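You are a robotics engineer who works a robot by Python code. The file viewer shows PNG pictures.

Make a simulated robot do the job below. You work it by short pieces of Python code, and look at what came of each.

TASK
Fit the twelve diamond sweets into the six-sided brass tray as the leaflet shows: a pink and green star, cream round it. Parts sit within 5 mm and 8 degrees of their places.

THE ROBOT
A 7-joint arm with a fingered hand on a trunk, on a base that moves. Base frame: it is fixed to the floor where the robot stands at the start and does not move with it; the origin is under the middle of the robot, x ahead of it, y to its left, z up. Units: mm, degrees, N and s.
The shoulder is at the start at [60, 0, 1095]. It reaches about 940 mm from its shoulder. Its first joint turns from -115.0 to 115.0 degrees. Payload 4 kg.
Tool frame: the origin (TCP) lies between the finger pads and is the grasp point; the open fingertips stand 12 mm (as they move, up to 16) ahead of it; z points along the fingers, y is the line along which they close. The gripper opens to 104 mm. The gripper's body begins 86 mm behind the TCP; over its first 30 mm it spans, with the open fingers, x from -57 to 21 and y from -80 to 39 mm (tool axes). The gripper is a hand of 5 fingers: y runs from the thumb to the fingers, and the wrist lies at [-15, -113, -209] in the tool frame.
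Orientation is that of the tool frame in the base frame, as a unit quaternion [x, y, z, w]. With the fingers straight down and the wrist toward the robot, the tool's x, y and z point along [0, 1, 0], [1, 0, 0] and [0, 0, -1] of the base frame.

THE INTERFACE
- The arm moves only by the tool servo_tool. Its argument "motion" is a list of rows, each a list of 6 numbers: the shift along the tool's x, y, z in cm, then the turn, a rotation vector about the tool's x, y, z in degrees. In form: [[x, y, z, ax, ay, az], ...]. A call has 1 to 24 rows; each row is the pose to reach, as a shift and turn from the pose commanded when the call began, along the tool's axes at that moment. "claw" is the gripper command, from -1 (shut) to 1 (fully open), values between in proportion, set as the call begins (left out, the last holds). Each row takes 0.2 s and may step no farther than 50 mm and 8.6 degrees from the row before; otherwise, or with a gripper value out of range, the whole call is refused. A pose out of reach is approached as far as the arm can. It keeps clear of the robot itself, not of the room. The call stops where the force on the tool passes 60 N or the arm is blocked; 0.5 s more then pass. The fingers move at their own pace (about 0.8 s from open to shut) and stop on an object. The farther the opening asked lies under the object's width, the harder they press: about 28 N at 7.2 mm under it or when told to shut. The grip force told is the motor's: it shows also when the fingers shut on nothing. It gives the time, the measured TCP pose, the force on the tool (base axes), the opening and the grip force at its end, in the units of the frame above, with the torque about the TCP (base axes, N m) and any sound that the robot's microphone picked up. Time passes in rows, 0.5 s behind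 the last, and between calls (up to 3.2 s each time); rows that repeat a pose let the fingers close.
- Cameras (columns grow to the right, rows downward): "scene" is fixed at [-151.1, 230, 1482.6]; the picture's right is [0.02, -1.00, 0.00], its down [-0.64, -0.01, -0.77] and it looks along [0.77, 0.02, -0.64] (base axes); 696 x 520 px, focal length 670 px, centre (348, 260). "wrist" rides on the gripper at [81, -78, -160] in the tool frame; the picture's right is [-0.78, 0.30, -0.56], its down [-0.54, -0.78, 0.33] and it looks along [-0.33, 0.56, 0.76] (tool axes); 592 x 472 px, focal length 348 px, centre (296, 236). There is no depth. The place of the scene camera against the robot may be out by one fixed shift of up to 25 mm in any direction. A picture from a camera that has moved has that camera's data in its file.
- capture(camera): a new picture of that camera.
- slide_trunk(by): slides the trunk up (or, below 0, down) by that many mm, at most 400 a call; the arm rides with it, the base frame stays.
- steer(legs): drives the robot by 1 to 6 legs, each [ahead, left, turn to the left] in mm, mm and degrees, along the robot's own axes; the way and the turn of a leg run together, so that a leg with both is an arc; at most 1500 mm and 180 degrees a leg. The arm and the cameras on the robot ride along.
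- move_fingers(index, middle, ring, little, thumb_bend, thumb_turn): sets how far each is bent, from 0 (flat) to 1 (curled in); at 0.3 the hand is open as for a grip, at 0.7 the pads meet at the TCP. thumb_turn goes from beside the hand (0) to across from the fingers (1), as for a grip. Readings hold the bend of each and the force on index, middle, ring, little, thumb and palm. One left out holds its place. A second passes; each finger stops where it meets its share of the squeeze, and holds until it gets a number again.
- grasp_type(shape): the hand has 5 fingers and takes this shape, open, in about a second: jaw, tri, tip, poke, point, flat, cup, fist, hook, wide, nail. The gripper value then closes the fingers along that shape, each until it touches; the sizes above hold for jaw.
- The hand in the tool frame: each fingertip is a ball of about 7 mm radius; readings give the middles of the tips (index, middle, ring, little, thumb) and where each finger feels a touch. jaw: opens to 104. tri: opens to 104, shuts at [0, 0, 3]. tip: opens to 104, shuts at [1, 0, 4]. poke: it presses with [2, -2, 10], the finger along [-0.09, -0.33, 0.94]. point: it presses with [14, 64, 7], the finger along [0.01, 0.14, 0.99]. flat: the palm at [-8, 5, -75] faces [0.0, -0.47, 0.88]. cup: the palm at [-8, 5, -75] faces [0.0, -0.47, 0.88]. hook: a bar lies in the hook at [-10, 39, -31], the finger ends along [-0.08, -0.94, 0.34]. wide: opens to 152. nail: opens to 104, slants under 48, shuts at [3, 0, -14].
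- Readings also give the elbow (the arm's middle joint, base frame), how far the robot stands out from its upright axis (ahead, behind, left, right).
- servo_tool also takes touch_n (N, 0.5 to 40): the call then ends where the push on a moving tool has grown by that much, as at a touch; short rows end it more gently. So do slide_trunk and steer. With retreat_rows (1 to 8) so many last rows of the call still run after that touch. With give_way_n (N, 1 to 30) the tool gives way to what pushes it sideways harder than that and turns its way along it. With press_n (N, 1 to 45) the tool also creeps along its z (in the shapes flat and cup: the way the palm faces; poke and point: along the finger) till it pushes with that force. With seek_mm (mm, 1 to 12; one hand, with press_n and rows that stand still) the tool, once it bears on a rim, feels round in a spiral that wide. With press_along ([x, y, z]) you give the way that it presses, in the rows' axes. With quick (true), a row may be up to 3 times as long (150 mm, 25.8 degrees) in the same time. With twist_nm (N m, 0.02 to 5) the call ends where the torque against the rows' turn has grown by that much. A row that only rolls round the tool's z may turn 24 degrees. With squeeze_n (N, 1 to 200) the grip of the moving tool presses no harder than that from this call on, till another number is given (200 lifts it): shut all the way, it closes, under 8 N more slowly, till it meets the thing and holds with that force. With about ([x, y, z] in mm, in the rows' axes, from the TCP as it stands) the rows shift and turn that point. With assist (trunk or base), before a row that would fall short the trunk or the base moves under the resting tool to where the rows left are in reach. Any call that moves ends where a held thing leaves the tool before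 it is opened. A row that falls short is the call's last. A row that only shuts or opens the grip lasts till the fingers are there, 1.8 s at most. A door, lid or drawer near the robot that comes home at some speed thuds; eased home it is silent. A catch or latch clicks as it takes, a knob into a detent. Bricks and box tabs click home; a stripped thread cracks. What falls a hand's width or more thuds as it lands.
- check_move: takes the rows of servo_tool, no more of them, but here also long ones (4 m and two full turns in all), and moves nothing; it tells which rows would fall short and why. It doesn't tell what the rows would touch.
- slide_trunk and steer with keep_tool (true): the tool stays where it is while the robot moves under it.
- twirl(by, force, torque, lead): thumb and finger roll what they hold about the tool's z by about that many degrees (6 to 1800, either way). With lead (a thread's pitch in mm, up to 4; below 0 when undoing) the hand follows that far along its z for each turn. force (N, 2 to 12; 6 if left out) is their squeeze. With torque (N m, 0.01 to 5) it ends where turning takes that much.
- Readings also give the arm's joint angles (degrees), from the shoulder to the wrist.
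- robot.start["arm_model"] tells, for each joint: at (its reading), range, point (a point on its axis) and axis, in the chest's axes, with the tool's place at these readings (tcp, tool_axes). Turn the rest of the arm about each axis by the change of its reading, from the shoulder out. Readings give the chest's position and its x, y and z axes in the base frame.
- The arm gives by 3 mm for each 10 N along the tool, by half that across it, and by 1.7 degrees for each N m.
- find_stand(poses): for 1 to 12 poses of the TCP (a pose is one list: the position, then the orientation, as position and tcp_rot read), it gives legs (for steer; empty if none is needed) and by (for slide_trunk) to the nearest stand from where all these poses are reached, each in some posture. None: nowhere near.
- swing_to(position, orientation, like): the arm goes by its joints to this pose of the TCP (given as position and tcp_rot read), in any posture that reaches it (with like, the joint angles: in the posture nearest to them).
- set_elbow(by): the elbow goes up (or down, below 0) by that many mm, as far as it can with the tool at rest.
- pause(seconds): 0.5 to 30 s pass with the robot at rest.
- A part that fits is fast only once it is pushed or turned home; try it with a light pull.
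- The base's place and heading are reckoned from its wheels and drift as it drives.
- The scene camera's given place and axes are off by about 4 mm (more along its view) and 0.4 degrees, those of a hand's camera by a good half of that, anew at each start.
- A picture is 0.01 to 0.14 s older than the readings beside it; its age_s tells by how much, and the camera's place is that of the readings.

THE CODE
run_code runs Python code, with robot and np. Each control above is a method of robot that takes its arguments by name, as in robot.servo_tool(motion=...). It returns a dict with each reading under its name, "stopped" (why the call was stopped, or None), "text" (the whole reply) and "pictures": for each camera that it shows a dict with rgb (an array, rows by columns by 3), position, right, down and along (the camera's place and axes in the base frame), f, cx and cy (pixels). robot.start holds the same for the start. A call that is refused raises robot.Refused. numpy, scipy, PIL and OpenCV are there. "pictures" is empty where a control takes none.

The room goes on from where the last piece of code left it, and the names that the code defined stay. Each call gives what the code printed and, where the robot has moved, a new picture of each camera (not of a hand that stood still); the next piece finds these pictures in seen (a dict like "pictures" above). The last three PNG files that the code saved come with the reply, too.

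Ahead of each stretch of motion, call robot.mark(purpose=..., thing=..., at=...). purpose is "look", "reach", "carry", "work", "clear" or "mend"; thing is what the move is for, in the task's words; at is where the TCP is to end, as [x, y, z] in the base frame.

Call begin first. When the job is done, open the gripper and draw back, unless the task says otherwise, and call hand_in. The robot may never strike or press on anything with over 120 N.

Request:
begin()

```text
The code runs in /workdir/runs/start0.
time_s: 0.0
position: [476.0, -67.7, 1033.8]
tcp_rot: [0.707, 0.707, -0.001, 0.0]
wrist_force: [0.0, -0.1, -0.5]
ft_torque: [-0.02, 0.01, -0.02]
opening: 103.5
gripper_force: 0.0
shape: jaw
bend: [0.3, 0.3, 0.3, 0.3, 0.3, 0.97]
finger forces: [0.0, 0.1, 0.0, 0.0, 0.0, 0.0]
fingertips: [[6.2, 58.8, 3.7], [-11.7, 58.8, 4.5], [-27.6, 58.7, 0.6], [-42.5, 57.3, -19.2], [0.3, -59.1, 1.4]]
joint angles: [76.2, 9.1, 65.2, 120.8, 0.5, 19.2, -14.4]
elbow: [76.9, -56.3, 1438.4]
trunk travel left (down, up): [-675.0, 315.0]
robot x, y, heading: [-1.0, 3.0, 0.1]
stands out: [552.0, 276.0, 276.0, 276.0]
chest position: [0.7, 0.7, 1095.3]
chest axes: [[1.0, 0.0, -0.0008], [0.0, 1.0, -0.0003], [0.0008, 0.0003, 1.0]]
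at 0 s; pictures: scene, wrist
```

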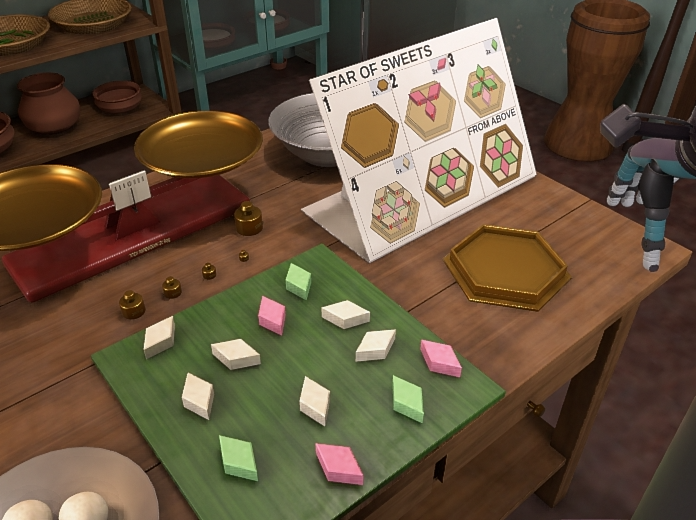

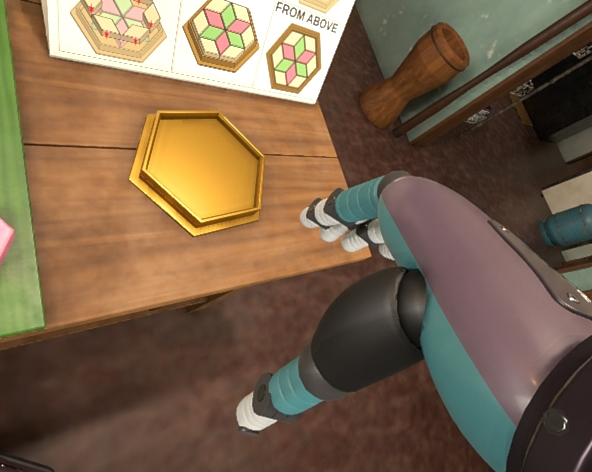

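```python
import numpy as np, cv2, json
from PIL import Image
S=robot.start
print(S.keys())
for k,v in S.items():
    if k not in('pictures','text'): print(k,v)
for c,p in S['pictures'].items():
    print(c,{k:(v if k!='rgb' else v.shape) for k,v in p.items()})
sc=S['pictures']['scene']; wr=S['pictures']['wrist']
def crop(p,x0,y0,x1,y1,s,name):
    im=p['rgb'] if isinstance(p,dict) else p
    o=cv2.resize(np.ascontiguousarray(im[y0:y1,x0:x1]),None,fx=s,fy=s,interpolation=cv2.INTER_CUBIC)
    Image.fromarray(o).save(name)
crop(sc,295,10,555,270,4,'a.png')
crop(sc,80,230,520,520,3,'b.png')
crop(wr,30,0,370,250,4,'c.png')
```

```text
dict_keys(['stopped', 'text', 'time_s', 'position', 'tcp_rot', 'wrist_force', 'ft_torque', 'opening', 'gripper_force', 'shape', 'bend', 'finger forces', 'fingertips', 'joint angles', 'elbow', 'trunk travel left (down, up)', 'robot x, y, heading', 'stands out', 'chest position', 'chest axes', 'pictures', 'arm_model'])
stopped None
time_s 0.0
position [476.0, -67.7, 1033.8]
tcp_rot [0.707, 0.707, -0.001, 0.0]
wrist_force [0.0, -0.1, -0.5]
ft_torque [-0.02, 0.01, -0.02]
opening 103.5
gripper_force 0.0
shape jaw
bend [0.3, 0.3, 0.3, 0.3, 0.3, 0.97]
finger forces [0.0, 0.1, 0.0, 0.0, 0.0, 0.0]
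fingertips [[6.2, 58.8, 3.7], [-11.7, 58.8, 4.5], [-27.6, 58.7, 0.6], [-42.5, 57.3, -19.2], [0.3, -59.1, 1.4]]
joint angles [76.2, 9.1, 65.2, 120.8, 0.5, 19.2, -14.4]
elbow [76.9, -56.3, 1438.4]
trunk travel left (down, up) [-675.0, 315.0]
robot x, y, heading [-1.0, 3.0, 0.1]
stands out [552.0, 276.0, 276.0, 276.0]
chest position [0.7, 0.7, 1095.3]
chest axes [[1.0, 0.0, -0.0008], [0.0, 1.0, -0.0003], [0.0008, 0.0003, 1.0]]
arm_model {'at': [76.24, 9.09, 65.17, 120.77, 0.47, 19.22, -14.45], 'range': [[-112.0, 112.0], [-18.0, 155.0], [-147.0, 147.0], [2.0, 152.0], [-164.0, 164.0], [-115.0, 115.0], [-172.0, 172.0]], 'point': [[59.2, -0.3, -99.8], [59.2, -0.3, 0.2], [63.0, -16.5, 103.8], [72.0, -54.2, 345.8], [164.3, -63.4, 282.9], [360.2, -82.9, 149.2], [402.4, -82.8, 93.3]], 'axis': [[0.0008, 0.0003, -1.0], [0.9713, 0.2378, 0.0008], [0.0368, -0.1538, 0.9874], [0.1947, 0.9703, 0.1439], [0.8234, -0.082, -0.5615], [0.1991, 0.9683, 0.1506], [0.6025, 0.0002, -0.7981]], 'slides': [False, False, False, False, False, False, False], 'tcp': [473.9, -67.8, -59.9], 'tool_axes': [[0.0, 1.0, 0.0003], [1.0, 0.0, 0.0009], [0.0009, 0.0003, -1.0]]}
scene {'position': array([-151.1,  230. , 1482.6]), 'right': array([ 0.02  , -0.9998,  0.    ]), 'down': array([-0.6407, -0.0128, -0.7677]), 'along': array([ 0.7676,  0.0154, -0.6408]), 'f': 669.5, 'cx': 348.0, 'cy': 260.0, 'age_s': 0.046, 'rgb': (520, 696, 3)}
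wrist {'position': array([ 397.3,   14.6, 1194.6]), 'right': array([ 0.2963, -0.7754,  0.5577]), 'down': array([-0.7777, -0.5349, -0.3304]), 'along': array([ 0.5545, -0.3358, -0.7615]), 'f': 348.1, 'cx': 296.0, 'cy': 236.0, 'age_s': 0.046, 'rgb': (472, 592, 3)}
at 0 s; pictures: a.png, b.png, c.png
```

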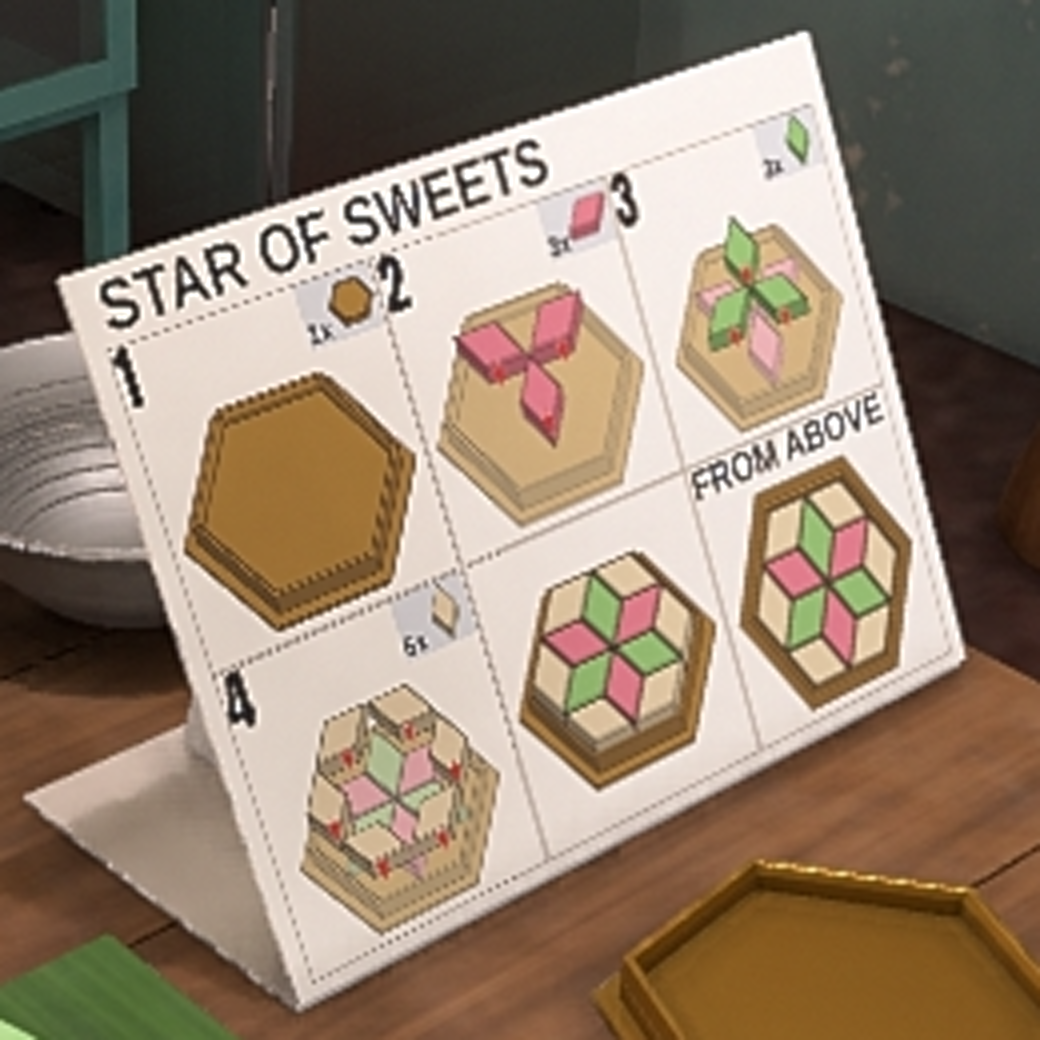

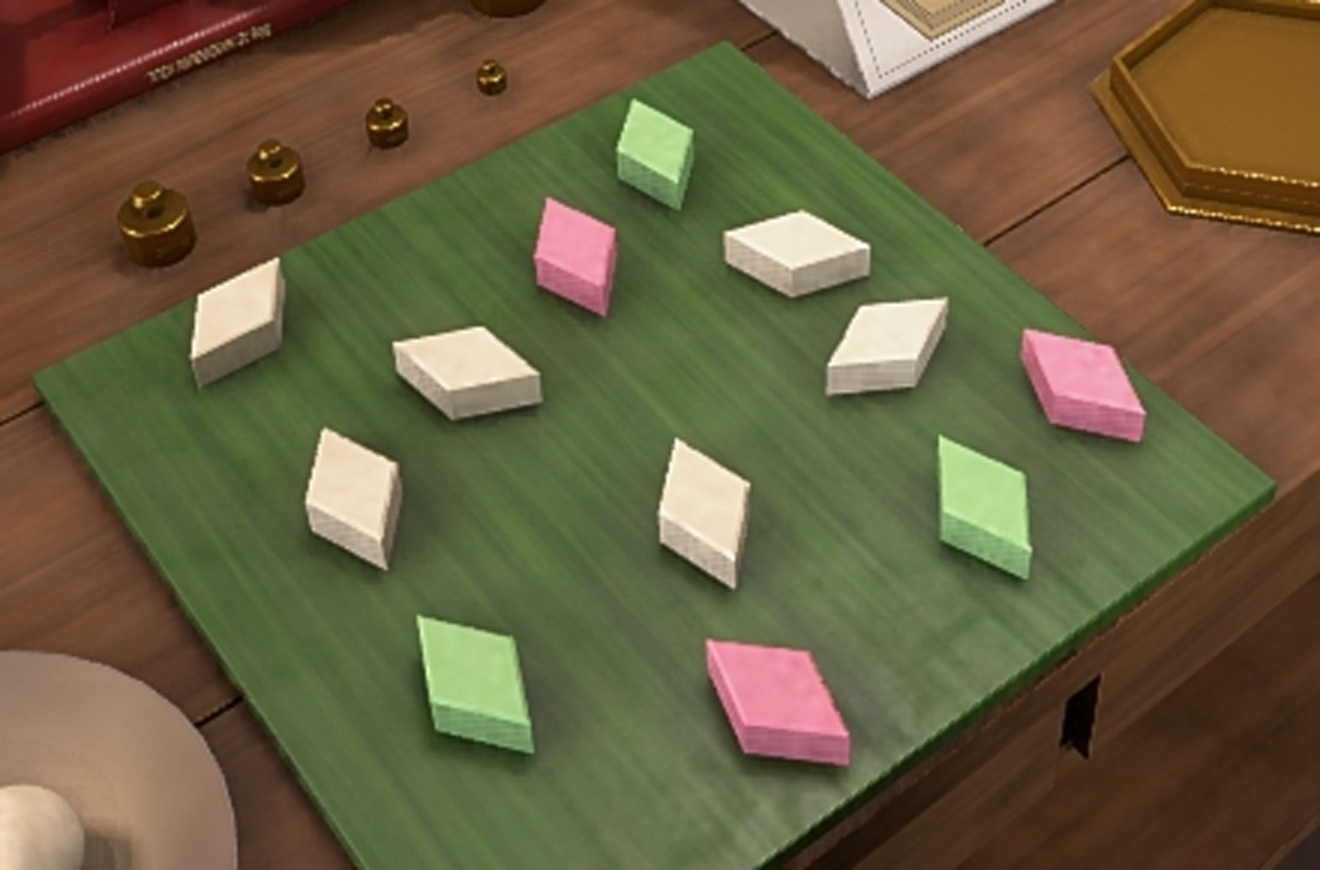

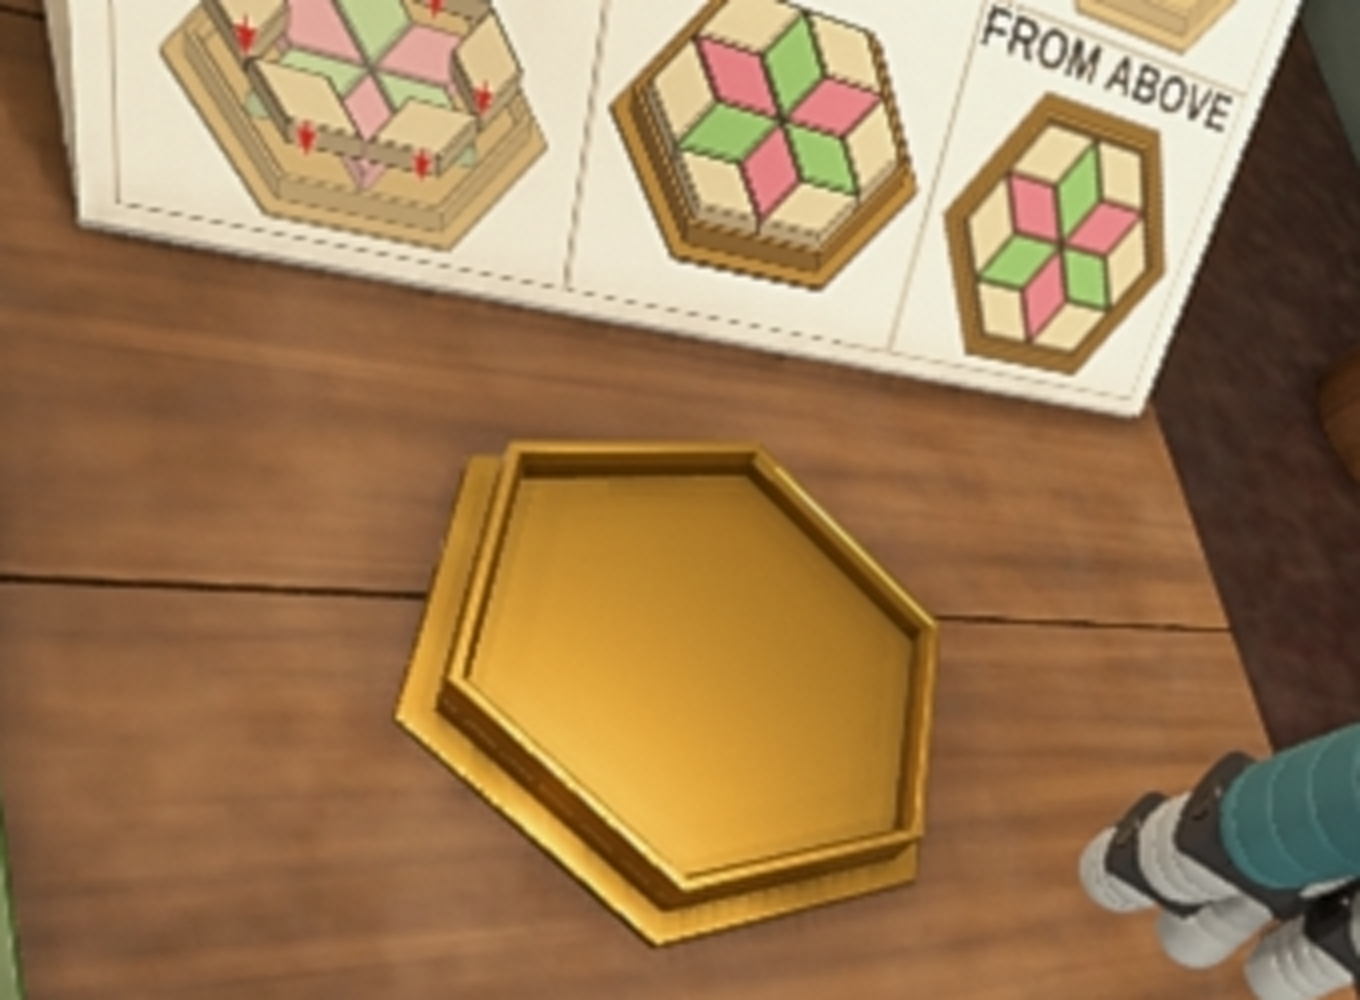

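```python
def gridcrop(p,x0,y0,x1,y1,s,name,step=10,pts=None,polys=None):
    im=p['rgb'] if isinstance(p,dict) else p
    o=cv2.resize(np.ascontiguousarray(im[y0:y1,x0:x1]),None,fx=s,fy=s,interpolation=cv2.INTER_CUBIC)
    T=lambda u,v:((u-x0+0.5)*s-0.5,(v-y0+0.5)*s-0.5)
    if step:
        for u in range((x0//step+1)*step,x1,step):
            x=int(T(u,0)[0]); cv2.line(o,(x,0),(x,8),(255,255,0),1); cv2.putText(o,str(u),(x-12,22),0,0.4,(255,255,0),1)
        for v in range((y0//step+1)*step,y1,step):
            y=int(T(0,v)[1]); cv2.line(o,(0,y),(8,y),(255,255,0),1); cv2.putText(o,str(v),(10,y+4),0,0.4,(255,255,0),1)
    if pts is not None:
        for u,v in pts:
            x,y=T(u,v); cv2.circle(o,(int(round(x)),int(round(y))),3,(0,0,255),1)
    if polys is not None:
        for P in polys:
            Q=np.array([T(u,v) for u,v in P]); cv2.polylines(o,[np.round(Q*16).astype(np.int32)],True,(0,0,255),1,cv2.LINE_AA,4)
    Image.fromarray(o).save(name)
gridcrop(sc,435,215,585,320,8,'a.png')
gridcrop(wr,120,100,275,245,8,'b.png')
gridcrop(sc,590,90,696,290,6,'c.png')
```

```text
at 0 s; pictures: a.png, b.png, c.png
```

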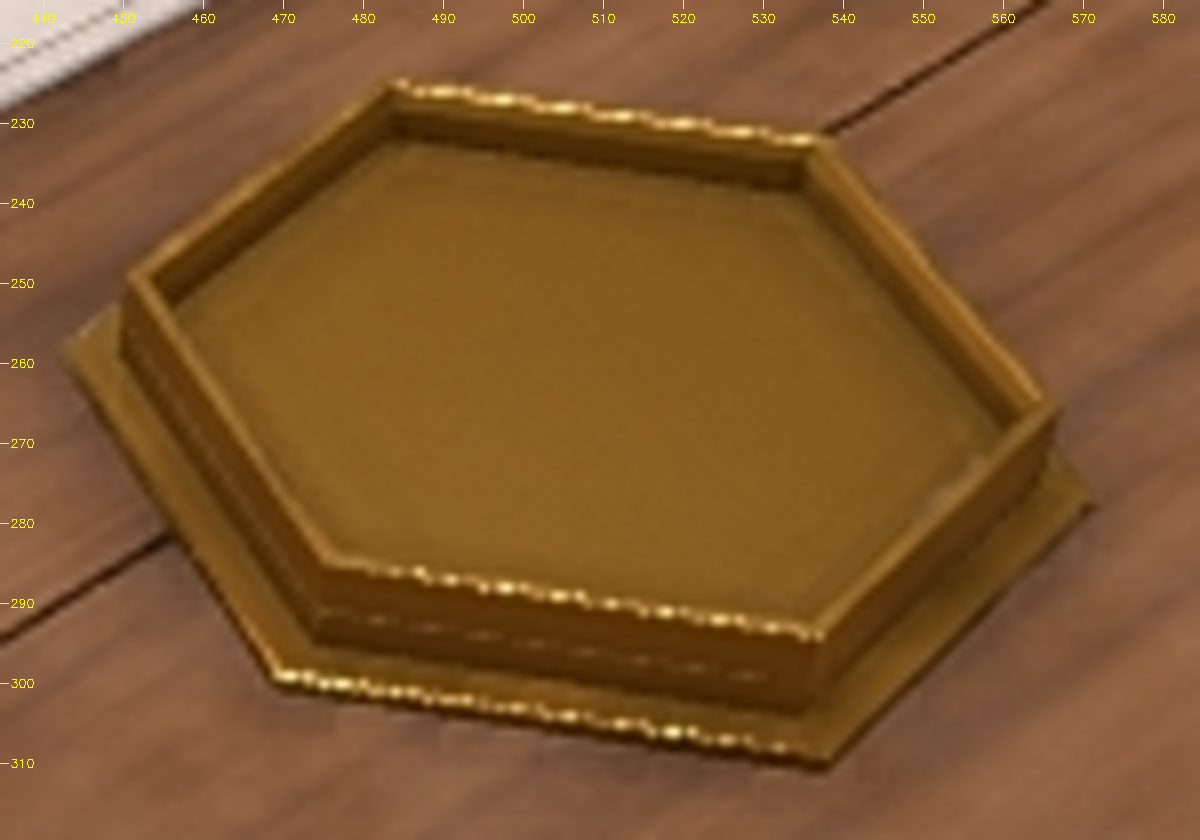

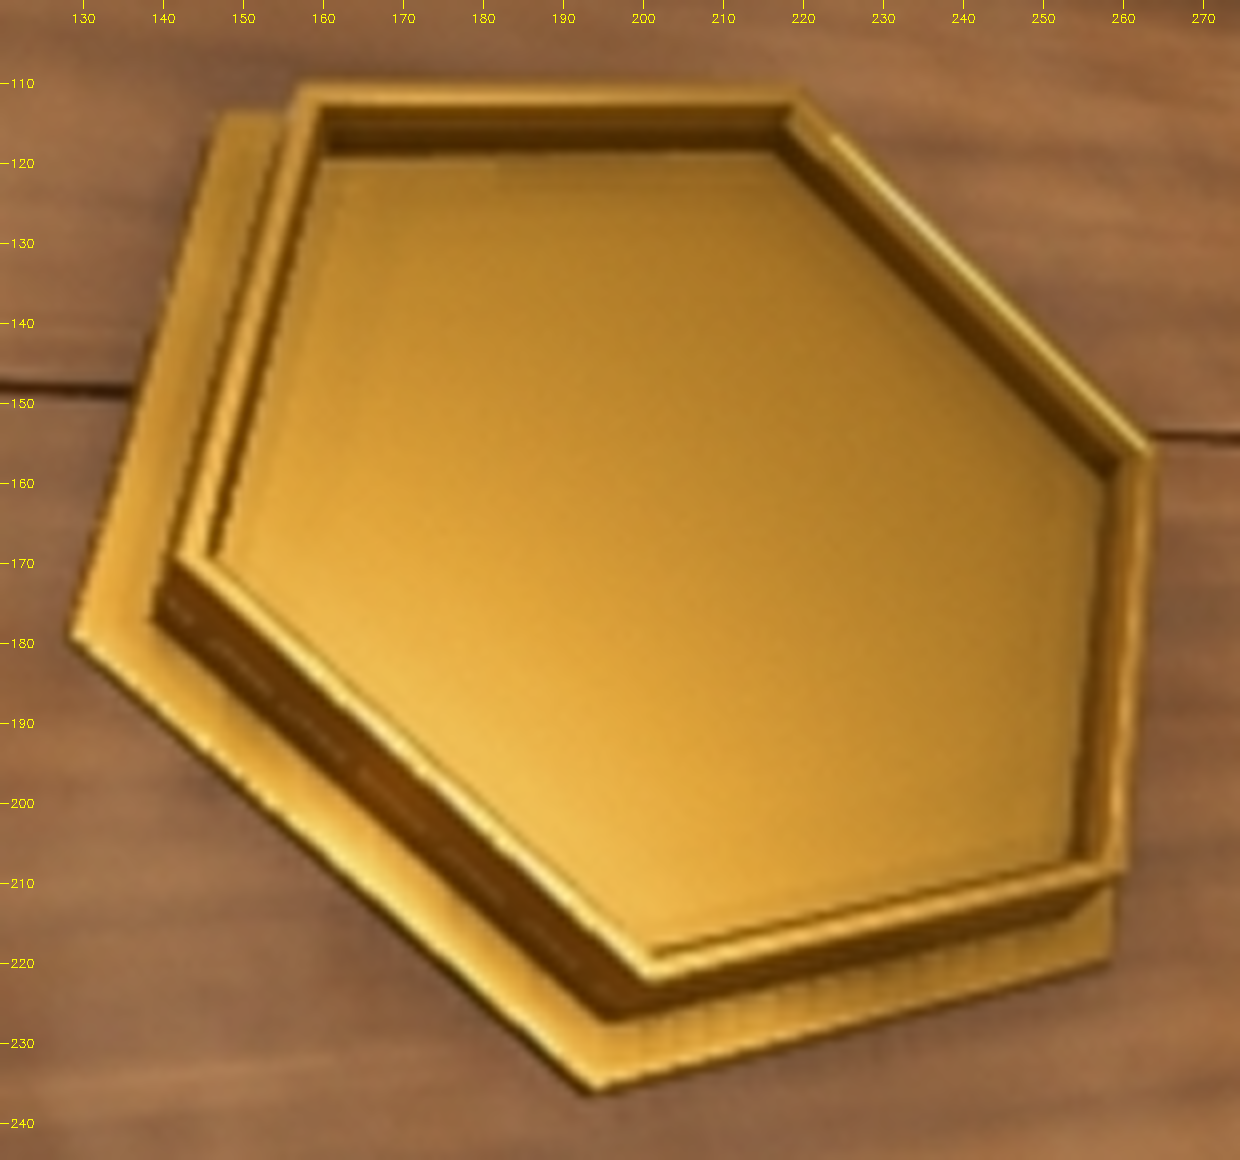

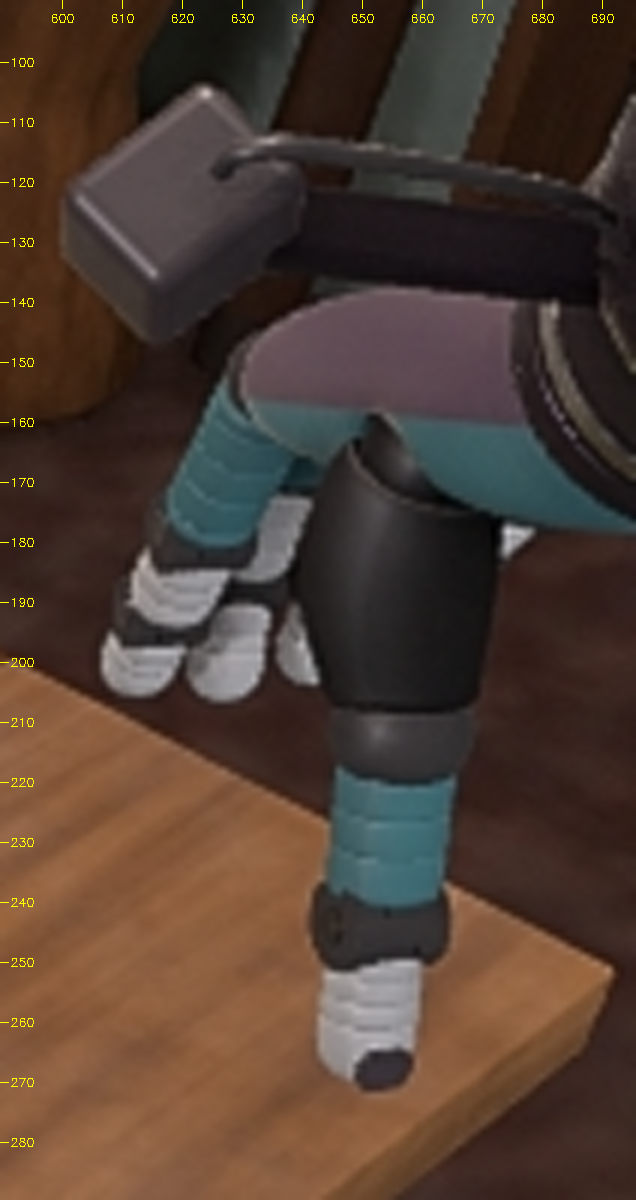

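```python
from scipy.spatial.transform import Rotation as Rot
from scipy.optimize import least_squares
np.set_printoptions(precision=2,suppress=True,linewidth=150)
def ray(p,u,v):  # continuous px coordinates (edge convention)
    d=p['along']+p['right']*(u-p['cx'])/p['f']+p['down']*(v-p['cy'])/p['f']
    return d/np.linalg.norm(d)
def onz(p,u,v,z):
    d=ray(p,u,v); return p['position']+d*(z-p['position'][2])/d[2]
def proj(p,X):
    X=np.atleast_2d(X)-p['position']
    zz=X@p['along']
    return np.stack([p['cx']+p['f']*(X@p['right'])/zz,p['cy']+p['f']*(X@p['down'])/zz],1)
def tri(obs):
    A=np.zeros((3,3));b=np.zeros(3)
    for p,u,v in obs:
        d=ray(p,u,v);M=np.eye(3)-np.outer(d,d);A+=M;b+=M@p['position']
    X=np.linalg.solve(A,b)
    return X,[np.linalg.norm(np.cross(X-p['position'],ray(p,u,v))) for p,u,v in obs]
ts=np.array([(128,272),(392,80),(828,140),(1057,405),(820,640),(325,562)])/8+[435,215]
tw=np.array([(298,85),(800,85),(1157,447),(1125,870),(648,982),(170,558)])/8+[120,100]
for a,b in zip(ts,tw): print(tri([(sc,*a),(wr,*b)]))
R0=Rot.from_quat(S['tcp_rot']).as_matrix(); P0=np.array(S['position'])
tips=np.array(S['fingertips'])@R0.T+P0
print(proj(sc,tips)); print(proj(wr,tips))
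print(proj(sc,wr['position']))
gridcrop(wr,220,170,420,450,4,'a.png',step=20,pts=proj(wr,tips)-0.5)
gridcrop(sc,590,90,696,290,6,'c.png',pts=proj(sc,np.vstack([tips,wr['position']]))-0.5)
```

```text
(array([716.15,  83.74, 796.27]), [np.float64(10.584745450749683), np.float64(10.58474545074957)])
(array([782.48,  21.32, 798.35]), [np.float64(11.867310088159808), np.float64(11.867310088159849)])
(array([790.85, -75.21, 774.03]), [np.float64(11.846229545291386), np.float64(11.846229545291449)])
(array([ 717.84, -112.83,  754.85]), [np.float64(9.073638070069219), np.float64(9.07363807006907)])
(array([628.84, -42.65, 770.37]), [np.float64(9.784668351386765), np.float64(9.784668351386816)])
(array([634.54,  54.16, 787.68]), [np.float64(10.297176739032711), np.float64(10.29717673903281)])
[[599.6  187.23]
 [614.29 187.93]
 [628.36 185.4 ]
 [645.78 172.18]
 [635.11 246.46]]
[[308.2  217.85]
 [327.88 233.01]
 [348.93 243.77]
 [385.78 247.97]
 [250.79 412.75]]
[[599.62 118.24]]
at 0 s; pictures: a.png, c.png
```

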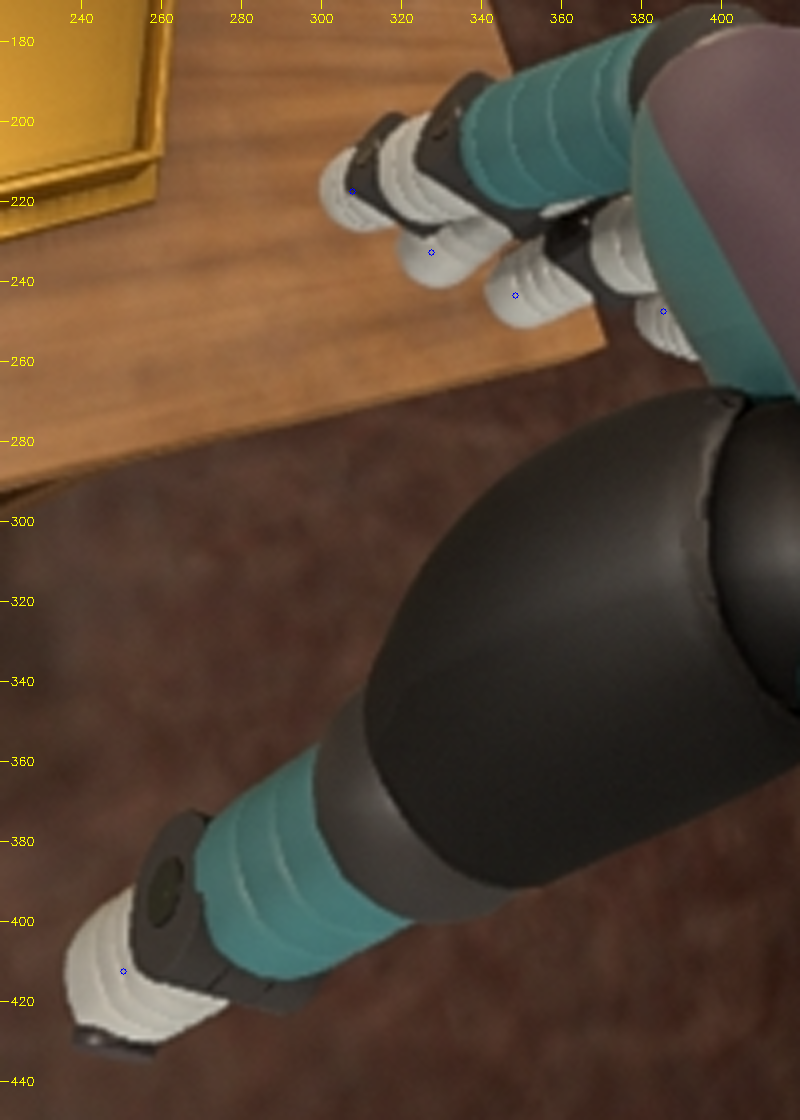

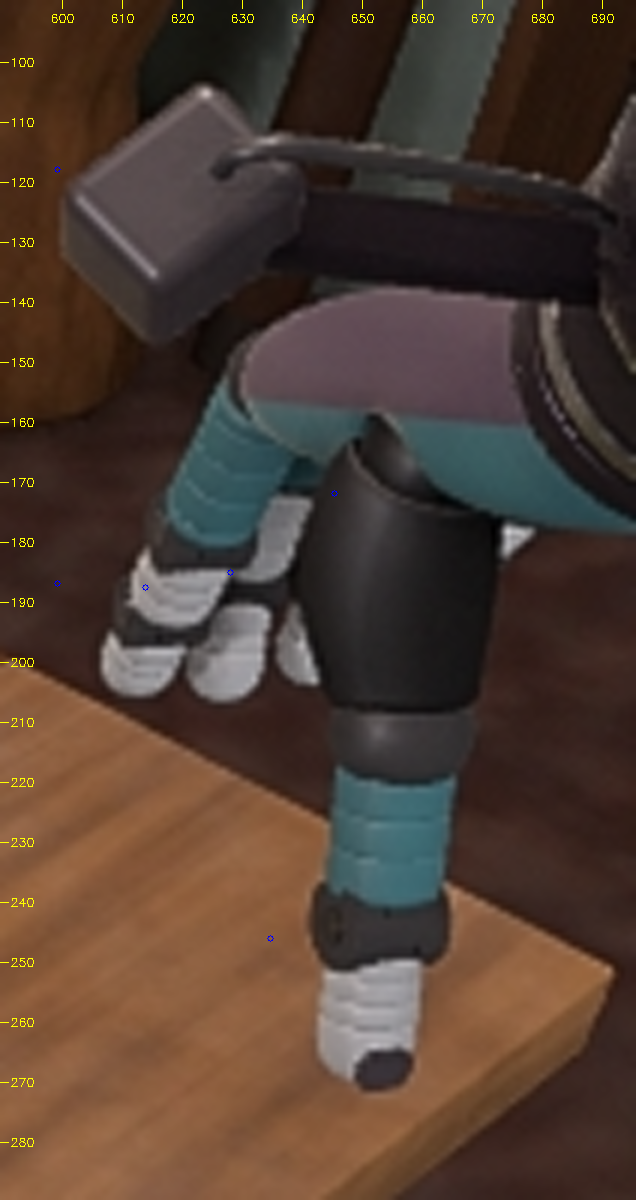

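```python
def adj(p,dp,dr):
    Rm=Rot.from_rotvec(np.radians(dr)).as_matrix()
    q=dict(p); q['position']=p['position']+dp
    for k in('right','down','along'): q[k]=Rm@p[k]
    return q
def hexa(cx,cy,z,R,ph):
    a=np.radians(ph-60*np.arange(6)); return np.stack([cx+R*np.cos(a),cy+R*np.sin(a),np.full(6,z)],1)
tips_s=np.array([(613.3,200),(627.7,200.8),(641.5,198.5),(651.2,264)])
com_s=np.array([(692,251.7),(536.2,175),(370,262),(505,391.7)]); com_w=np.array([(371.5,256.2),(315,104),(50,55.5),(45,327)])
def res(x):
    s=adj(sc,x[:3],x[3:6]); w=adj(wr,x[6:9],x[9:12]); H=hexa(*x[12:17]); C=x[17:].reshape(-1,3)
    return np.concatenate([((proj(s,H)-ts)/0.5).ravel(),((proj(w,H)-tw)/0.5).ravel(),((proj(s,tips[[0,1,2,4]])-tips_s)/1).ravel(),
      ((proj(s,C)-com_s)/1).ravel(),((proj(w,C)-com_w)/1).ravel(),x[:3]/15,x[3:6]/0.3,x[6:9]/1.5,x[9:12]/0.2,(C[1:,2]-C[0,2]-[2,2,4])/3])
x0=np.concatenate([np.zeros(12),[700,0,800,90,90],np.array([tri([(sc,*a),(wr,*b)])[0] for a,b in zip(com_s,com_w)]).ravel()])
r=least_squares(res,x0);x=r.x
print(x[:17]);print(x[17:].reshape(-1,3));print(r.fun)
print(np.sqrt(np.diag(np.linalg.inv(r.jac.T@r.jac))))
scA=adj(sc,x[:3],x[3:6])
```

```text
[ 22.02   8.66  -0.64  -0.19  -0.19   0.21  -0.24   0.65  -0.94   0.2    0.15  -0.09 697.64   0.86 807.25  90.99  78.47]
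[[ 750.17 -315.03  783.66]
 [ 976.86 -101.15  785.38]
 [ 707.3   219.73  784.68]
 [ 440.73   43.72  789.01]]
[ 0.48  0.64 -1.54 -0.62 -0.25 -0.76  1.02  0.47 -0.28 -0.7   0.31  0.29  0.13  0.05 -0.87 -0.18  0.64  0.74 -0.77  0.92 -0.36 -0.22  0.89 -0.65
 -0.52  0.63  0.08  0.62  0.73  0.45 -0.6  -1.16 -0.11  0.01  0.42  0.14  0.36  0.04  0.14  0.41  0.11  0.07 -0.23 -0.38 -0.12 -0.21  0.01 -0.26
  1.47  0.58 -0.04 -0.63 -0.62  0.7  -0.16  0.43 -0.62  0.99  0.76 -0.46 -0.09 -0.33  0.45]
[ 6.74  4.73  6.14  0.2   0.2   0.19  1.42  1.22  1.33  0.15  0.15  0.16  5.41  1.34  5.46  1.37  0.22  6.92  5.68  6.21 11.32  3.24  6.87  5.99
  3.54  6.25  2.16  1.43  5.86]
at 0 s; pictures: none, as the robot has not moved
```

```python
# top corners read from the 3x enlargement (acute, obtuse, acute, obtuse), and one bottom corner (index, px)
raw={
'G1':([(634,100),(693,131),(682,178),(617,148)],(2,(680,209))),
'P1':([(548,198),(616,229),(607,284),(535,255)],(2,(605,316))),
'C1':([(724,234),(803,210),(870,246),(793,268)],(3,(793,297))),
'C2':([(947,298),(912,361),(827,365),(864,303)],(2,(827,395))),
'P2':([(1023,330),(1111,345),(1145,413),(1054,397)],(2,(1141,441))),
'C3':([(279,258),(275,320),(191,359),(197,296)],(2,(197,388))),
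'C4':([(393,343),(484,326),(541,374),(451,390)],(3,(454,419))),
'C5':([(325,429),(399,464),(384,539),(306,502)],(2,(386,570))),
'C6':([(678,438),(750,483),(734,558),(659,511)],(2,(734,588))),
'G2':([(939,436),(1025,474),(1031,547),(941,510)],(2,(1027,578))),
'G3':([(417,616),(513,636),(531,724),(432,705)],(2,(533,753))),
'P3':([(707,641),(809,652),(849,736),(743,724)],(2,(848,765))),
}
def dia(cx,cy,z,a,th):
    t=np.radians(th);e=np.array([np.cos(t),np.sin(t)]);n=np.array([-e[1],e[0]]);c=np.array([cx,cy])
    Q=np.array([c+e*a*np.sqrt(3)/2,c-n*a/2,c-e*a*np.sqrt(3)/2,c+n*a/2])
    return np.c_[Q,np.full(4,z)]
ZT=806
sw={}
for k,(top,(bi,bp)) in raw.items():
    T=np.array(top)/3+[80,230];B=np.array(bp)/3+[80,230]
    X=np.array([onz(scA,u,v,ZT) for u,v in T]);c=X.mean(0);d=X[0]-X[2]
    def f(x):
        D=dia(x[0],x[1],ZT,x[2],x[3]);b=D[bi]-[0,0,x[4]]
        return np.r_[(proj(scA,D)-T).ravel(),(proj(scA,b)-B).ravel()]
    r=least_squares(f,[c[0],c[1],42,np.degrees(np.arctan2(d[1],d[0])),16]);sw[k]=r.x
    print(k,r.x,np.abs(r.fun).max().round(2),np.linalg.norm(d).round(1),np.linalg.norm(X[1]-X[3]).round(1))
def topdown(p,z,x0,x1,y0,y1,s,name=None):
    xs=np.arange(x1,x0,-1/s);ys=np.arange(y1,y0,-1/s)
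    XX,YY=np.meshgrid(xs,ys,indexing='ij')
    uv=proj(p,np.c_[XX.ravel(),YY.ravel(),np.full(XX.size,z)])-0.5
    o=cv2.remap(p['rgb'],uv[:,0].reshape(XX.shape).astype(np.float32),uv[:,1].reshape(XX.shape).astype(np.float32),cv2.INTER_CUBIC)
    if name: Image.fromarray(o).save(name)
    return o
o=topdown(scA,ZT,150,1100,-350,750,1.0)
for k,v in sw.items(): cv2.putText(o,k,(int(750-v[1])-10,int(1100-v[0])+5),0,0.5,(0,0,0),1)
Image.fromarray(o).save('a.png')
```

```text
G1 [644.61 330.45  39.54  24.68  19.69] 0.85 66.8 40.4
P1 [568.54 363.2   40.34  29.28  19.72] 0.87 68.5 41.7
C1 [572.61 256.11  40.99  84.9   18.94] 0.33 71.1 40.7
C2 [512.79 212.83  40.3  -53.55  21.14] 1.02 70.8 42.1
P2 [490.84 125.17  40.98  46.67  18.86] 0.68 70.6 42.9
C3 [519.8  516.44  41.46 -20.44  18.21] 0.54 70.5 42.5
C4 [491.15 404.    41.29  76.71  18.72] 0.46 72.0 40.5
C5 [418.31 441.72  40.4   31.29  19.47] 0.76 69.0 41.5
C6 [414.87 291.25  40.17  23.3   19.54] 0.31 69.1 40.8
G2 [421.04 173.05  40.54  30.89  19.2 ] 0.82 69.0 41.8
G3 [327.48 376.85  40.72  47.46  19.1 ] 0.95 70.5 41.8
P3 [322.46 257.75  40.49  53.76  19.54] 0.25 69.8 41.0
at 0 s; pictures: a.png
```

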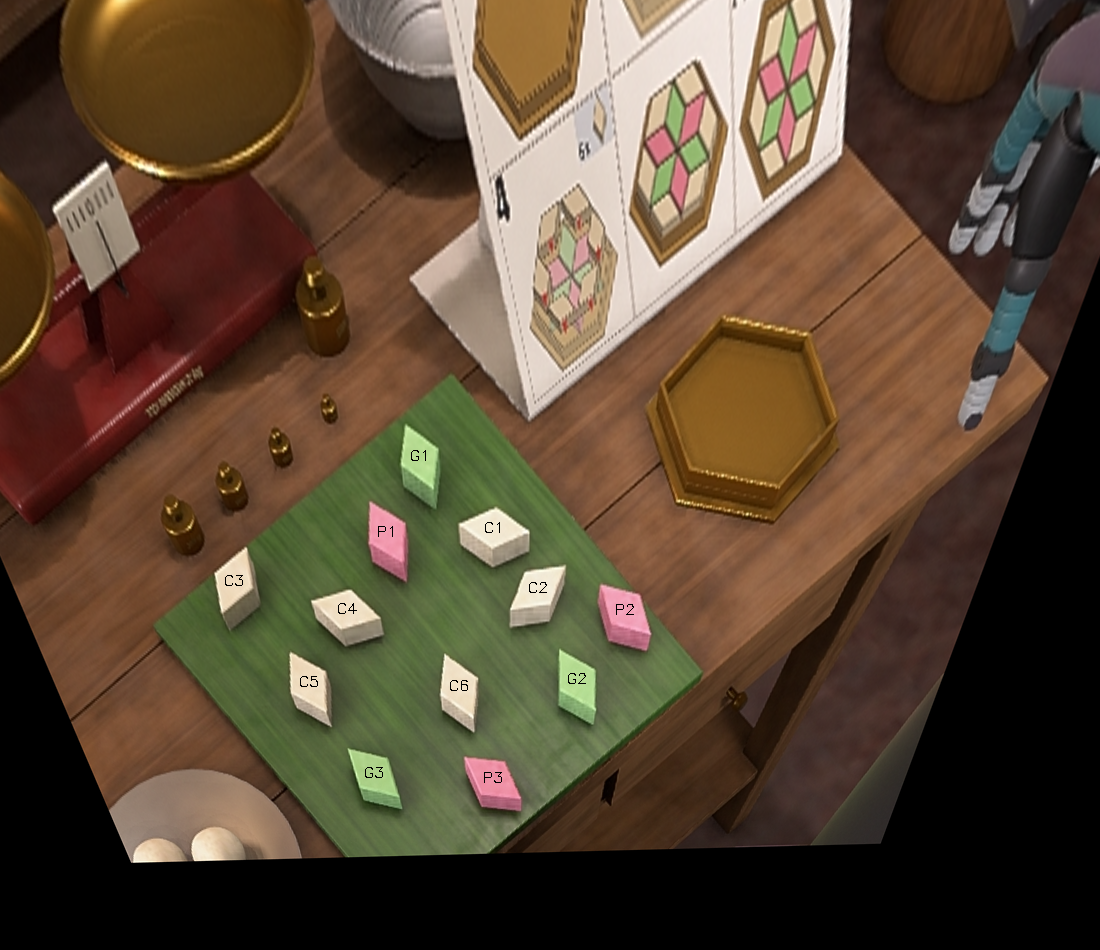

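```python
Lq=np.array([(58,275),(808,30),(965,660),(300,1008)])/4+[295,10]
bl=np.array([707.3,219.7,785]);br=np.array([976.9,-101.2,785])
e=(br-bl)/np.linalg.norm(br-bl);nb=np.array([-e[1],e[0],0])
def f(x):
    up=nb*x[0]+np.array([0,0,x[1]])
    return (proj(scA,np.array([bl+up,br+up]))-Lq[:2]).ravel()
r=least_squares(f,[100,250]);print(r.x,r.fun,np.linalg.norm(br-bl),np.degrees(np.arctan2(nb[1],nb[0])))
W=np.linalg.norm(br-bl);Hh=np.linalg.norm(r.x);s=3
M=cv2.getPerspectiveTransform((Lq-0.5).astype(np.float32),np.float32([(0,0),(W*s,0),(W*s,Hh*s),(0,Hh*s)]))
Image.fromarray(cv2.warpPerspective(sc['rgb'],M,(int(W*s),int(Hh*s)),flags=cv2.INTER_CUBIC)).save('a.png')
def Ryaw(y):
    t=np.radians(y);ya=np.array([np.cos(t),np.sin(t),0]);za=np.array([0,0,-1.]);return np.stack([np.cross(ya,za),ya,za],1)
def rowto(Pc,Rc,P,R):
    return np.r_[Rc.T@(np.array(P)-Pc)/10,np.degrees(Rot.from_matrix(Rc.T@R).as_rotvec())].tolist()
for P,y in [((698,0,820),-11.5),((698,0,820),48.5),((698,0,820),-71.5),((698,0,820),108.5),((645,330,810),-35),((645,330,810),85),((322,258,810),-6),((327,377,810),107),((520,516,810),40),((418,442,810),-29),((418,442,810),91)]:
    print(P,y,robot.check_move(motion=[rowto(P0,R0,P,Ryaw(y))])['text'])
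```

```text
[151.73 261.35] [ 0.44  0.09 -0.4  -0.18] 419.1192789648312 40.03486500827928
(698, 0, 820) -11.5 every row is in reach
fingertips at the last pose, as now bent (base frame): [[755.0, -5.0, 818.0], [753.0, -22.0, 817.0], [749.0, -39.0, 821.0], [744.0, -53.0, 840.0], [639.0, 12.0, 819.0]]
(698, 0, 820) 48.5 every row is in reach
fingertips at the last pose, as now bent (base frame): [[731.0, 48.0, 818.0], [744.0, 37.0, 817.0], [757.0, 26.0, 821.0], [767.0, 15.0, 840.0], [658.0, -44.0, 819.0]]
(698, 0, 820) -71.5 every row is in reach
fingertips at the last pose, as now bent (base frame): [[721.0, -53.0, 818.0], [705.0, -59.0, 817.0], [689.0, -64.0, 821.0], [674.0, -67.0, 840.0], [678.0, 56.0, 819.0]]
(698, 0, 820) 108.5 every row is in reach
fingertips at the last pose, as now bent (base frame): [[673.0, 54.0, 818.0], [689.0, 60.0, 817.0], [705.0, 65.0, 821.0], [720.0, 68.0, 840.0], [716.0, -55.0, 819.0]]
(645, 330, 810) -35 every row is in reach
fingertips at the last pose, as now bent (base frame): [[695.0, 302.0, 809.0], [686.0, 288.0, 808.0], [676.0, 274.0, 812.0], [666.0, 263.0, 831.0], [596.0, 364.0, 810.0]]
(645, 330, 810) 85 every row is in reach
fingertips at the last pose, as now bent (base frame): [[643.0, 389.0, 809.0], [660.0, 388.0, 808.0], [677.0, 387.0, 812.0], [692.0, 384.0, 831.0], [639.0, 272.0, 810.0]]
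(322, 258, 810) -6 every row is in reach
fingertips at the last pose, as now bent (base frame): [[379.0, 258.0, 808.0], [379.0, 241.0, 807.0], [377.0, 224.0, 811.0], [373.0, 210.0, 830.0], [262.0, 265.0, 809.0]]
(327, 377, 810) 107 every row is in reach
fingertips at the last pose, as now bent (base frame): [[303.0, 431.0, 808.0], [319.0, 437.0, 807.0], [335.0, 442.0, 811.0], [350.0, 445.0, 830.0], [343.0, 321.0, 809.0]]
(520, 516, 810) 40 every row is in reach
fingertips at the last pose, as now bent (base frame): [[560.0, 558.0, 809.0], [571.0, 546.0, 808.0], [582.0, 533.0, 812.0], [590.0, 520.0, 831.0], [474.0, 479.0, 810.0]]
(418, 442, 810) -29 every row is in reach
fingertips at the last pose, as now bent (base frame): [[471.0, 420.0, 808.0], [463.0, 404.0, 807.0], [455.0, 389.0, 811.0], [446.0, 377.0, 830.0], [365.0, 471.0, 809.0]]
(418, 442, 810) 91 every row is in reach
fingertips at the last pose, as now bent (base frame): [[410.0, 500.0, 808.0], [427.0, 502.0, 808.0], [444.0, 502.0, 812.0], [459.0, 500.0, 831.0], [418.0, 384.0, 809.0]]
at 0 s; pictures: scene, wrist, a.png
```

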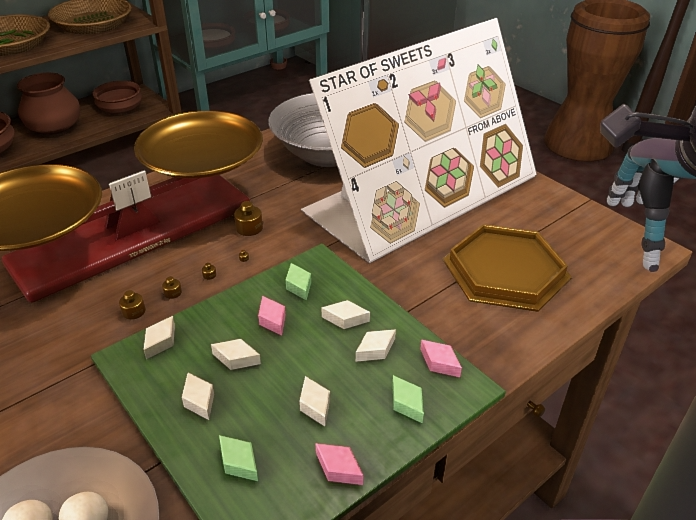

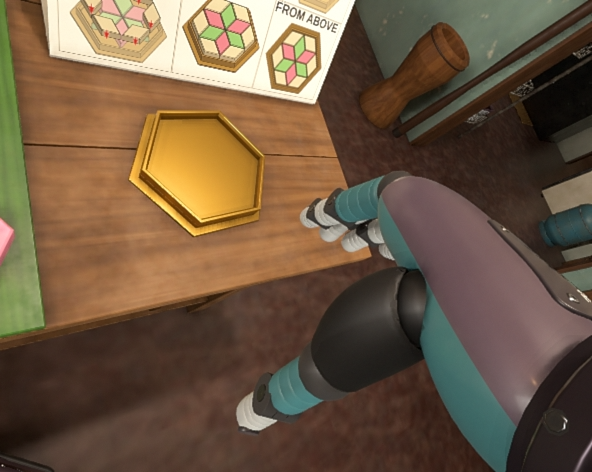

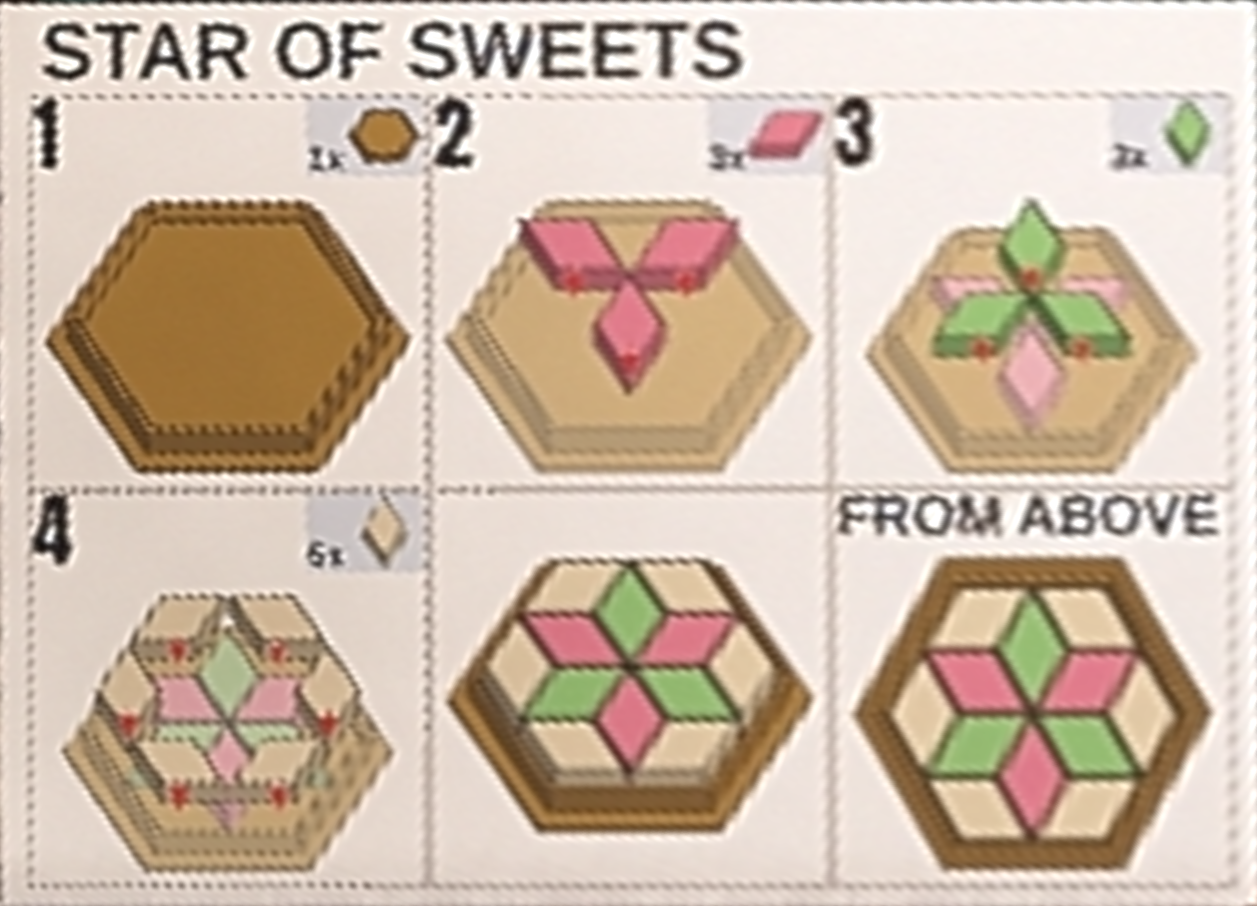

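```python
LOG=[];PICS=[]
cur={'r':S}
def upd(r,show=True):
    cur['r']=r;LOG.append({k:v for k,v in r.items() if k!='pictures'})
    if show:
        P,R=pose()
        print('t',r['time_s'],'pos',P,'yaw %.2f'%yawof(R),'zax',(R[:,2]*1000).round(0),'F',r['wrist_force'],'open',r['opening'],'grip',r['gripper_force'],'stopped',r['stopped'])
        print('   tips',r['fingertips'][0],r['fingertips'][4],'ff',r['finger forces'],{k:v for k,v in r.items() if k not in S and k!='pictures'})
    if r.get('pictures') and 'wrist' in r['pictures']:
        p=dict(r['pictures']['wrist']);p['P'],p['R']=pose();p['tips']=np.array(r['fingertips']);PICS.append(p)
    return r
def pose():
    r=cur['r'];return np.array(r['position'],float),Rot.from_quat(r['tcp_rot']).as_matrix()
def yawof(R): return np.degrees(np.arctan2(R[1,1],R[0,1]))
def bez(ctrl,t):
    c=[np.array(x,float) for x in ctrl]
    while len(c)>1: c=[(1-t)*a+t*b for a,b in zip(c[:-1],c[1:])]
    return c[0]
def curve_rows(ctrl,R1,step=42,astep=7.5,nmin=2,turn=(0,1)):
    P,R=pose();ctrl=[P]+[np.array(c,float) for c in ctrl]
    tt=np.linspace(0,1,400);C=np.array([bez(ctrl,t) for t in tt]);L=np.r_[0,np.cumsum(np.linalg.norm(np.diff(C,axis=0),axis=1))]+tt*1e-6
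    rv=np.degrees(Rot.from_matrix(R.T@R1).as_rotvec())
    for n in range(nmin,25):
        v=np.minimum(1,np.minimum(np.arange(n)+0.7,n-np.arange(n)-0.5)/2.5);s=np.cumsum(v)/v.sum()
        Q=np.stack([np.interp(s*L[-1],L,C[:,i]) for i in range(3)],1)
        a=np.clip((s-turn[0])/(turn[1]-turn[0]),0,1)
        d=np.linalg.norm(np.diff(np.vstack([P,Q]),axis=0),axis=1).max();da=np.diff(np.r_[0,a]).max()*np.linalg.norm(rv)
        if d<=step and da<=astep: break
    return [np.r_[R.T@(q-P)/10,rv*ai].tolist() for q,ai in zip(Q,a)]
def go(ctrl,yaw,step=42,astep=7.5,nmin=2,turn=(0,1),hold=0,**kw):
    rows=curve_rows(ctrl,Ryaw(yaw),step,astep,nmin,turn)
    rows=rows+[rows[-1]]*min(hold,24-len(rows))
    return upd(robot.servo_tool(motion=rows,**kw))
def claw(mm): return 2*mm/104-1
p=dict(wr);p['P'],p['R']=P0,R0;p['tips']=np.array(S['fingertips']);PICS.append(p)
robot.mark(purpose='reach',thing='pink diamond sweet',at=[491,125,806])
r=upd(robot.grasp_type(shape='tip'));print(r['fingertips'])
r=go([(488,110,980),(491,125,870)],-13.3,claw=claw(54),hold=1)
print(r['text'])
```

```text
t 0.9 pos [ 475.7  -67.4 1033.4] yaw 0.00 zax [   -3.     0. -1000.] F [0.6, -0.1, 0.3] open 103.2 grip 0.0 stopped None
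   tips [1.1, 57.9, 3.0] [0.3, -59.1, 1.4] ff [0.0, 0.0, 0.1, 0.0, 0.0, 0.0] {}
[[1.1, 57.9, 3.0], [-8.6, -4.9, -41.8], [-25.8, -8.4, -49.9], [-36.3, -9.9, -54.9], [0.3, -59.1, 1.4]]
t 4.2 pos [491.2 125.  871.3] yaw -13.40 zax [   -0.    -3. -1000.] F [0.5, -1.1, -0.6] open 51.5 grip 0.1 stopped None
   tips [0.7, 33.4, 4.0] [-0.6, -34.9, 3.1] ff [0.0, 0.1, 0.0, 0.0, 0.0, 0.0] {"joints allow a turn about the tool's z of": [180.0, -360.0]}
time_s: 4.2
position: [491.2, 125.0, 871.3]
tcp_rot: [0.785, 0.62, -0.001, 0.001]
wrist_force: [0.5, -1.1, -0.6]
ft_torque: [0.04, 0.01, 0.02]
opening: 51.5
gripper_force: 0.1
shape: tip
bend: [0.49, 0.93, 0.95, 0.96, 0.52, 1.0]
finger forces: [0.0, 0.1, 0.0, 0.0, 0.0, 0.0]
fingertips: [[0.7, 33.4, 4.0], [-9.1, -3.1, -47.4], [-24.0, -6.9, -54.7], [-37.4, -8.5, -61.7], [-0.6, -34.9, 3.1]]
joint angles: [-1.5, 34.6, 25.2, 121.1, -103.0, 33.6, 127.0]
elbow: [257.4, 6.4, 1380.3]
joints allow a turn about the tool's z of: [180.0, -360.0]
trunk travel left (down, up): [-675.0, 315.0]
robot x, y, heading: [-1.0, 3.0, 0.1]
stands out: [547.0, 276.0, 276.0, 276.0]
chest position: [0.5, 1.1, 1094.3]
chest axes: [[1.0, 0.0, -0.0014], [0.0, 1.0, -0.0009], [0.0014, 0.0009, 1.0]]
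at 4 s; pictures: scene, wrist
```

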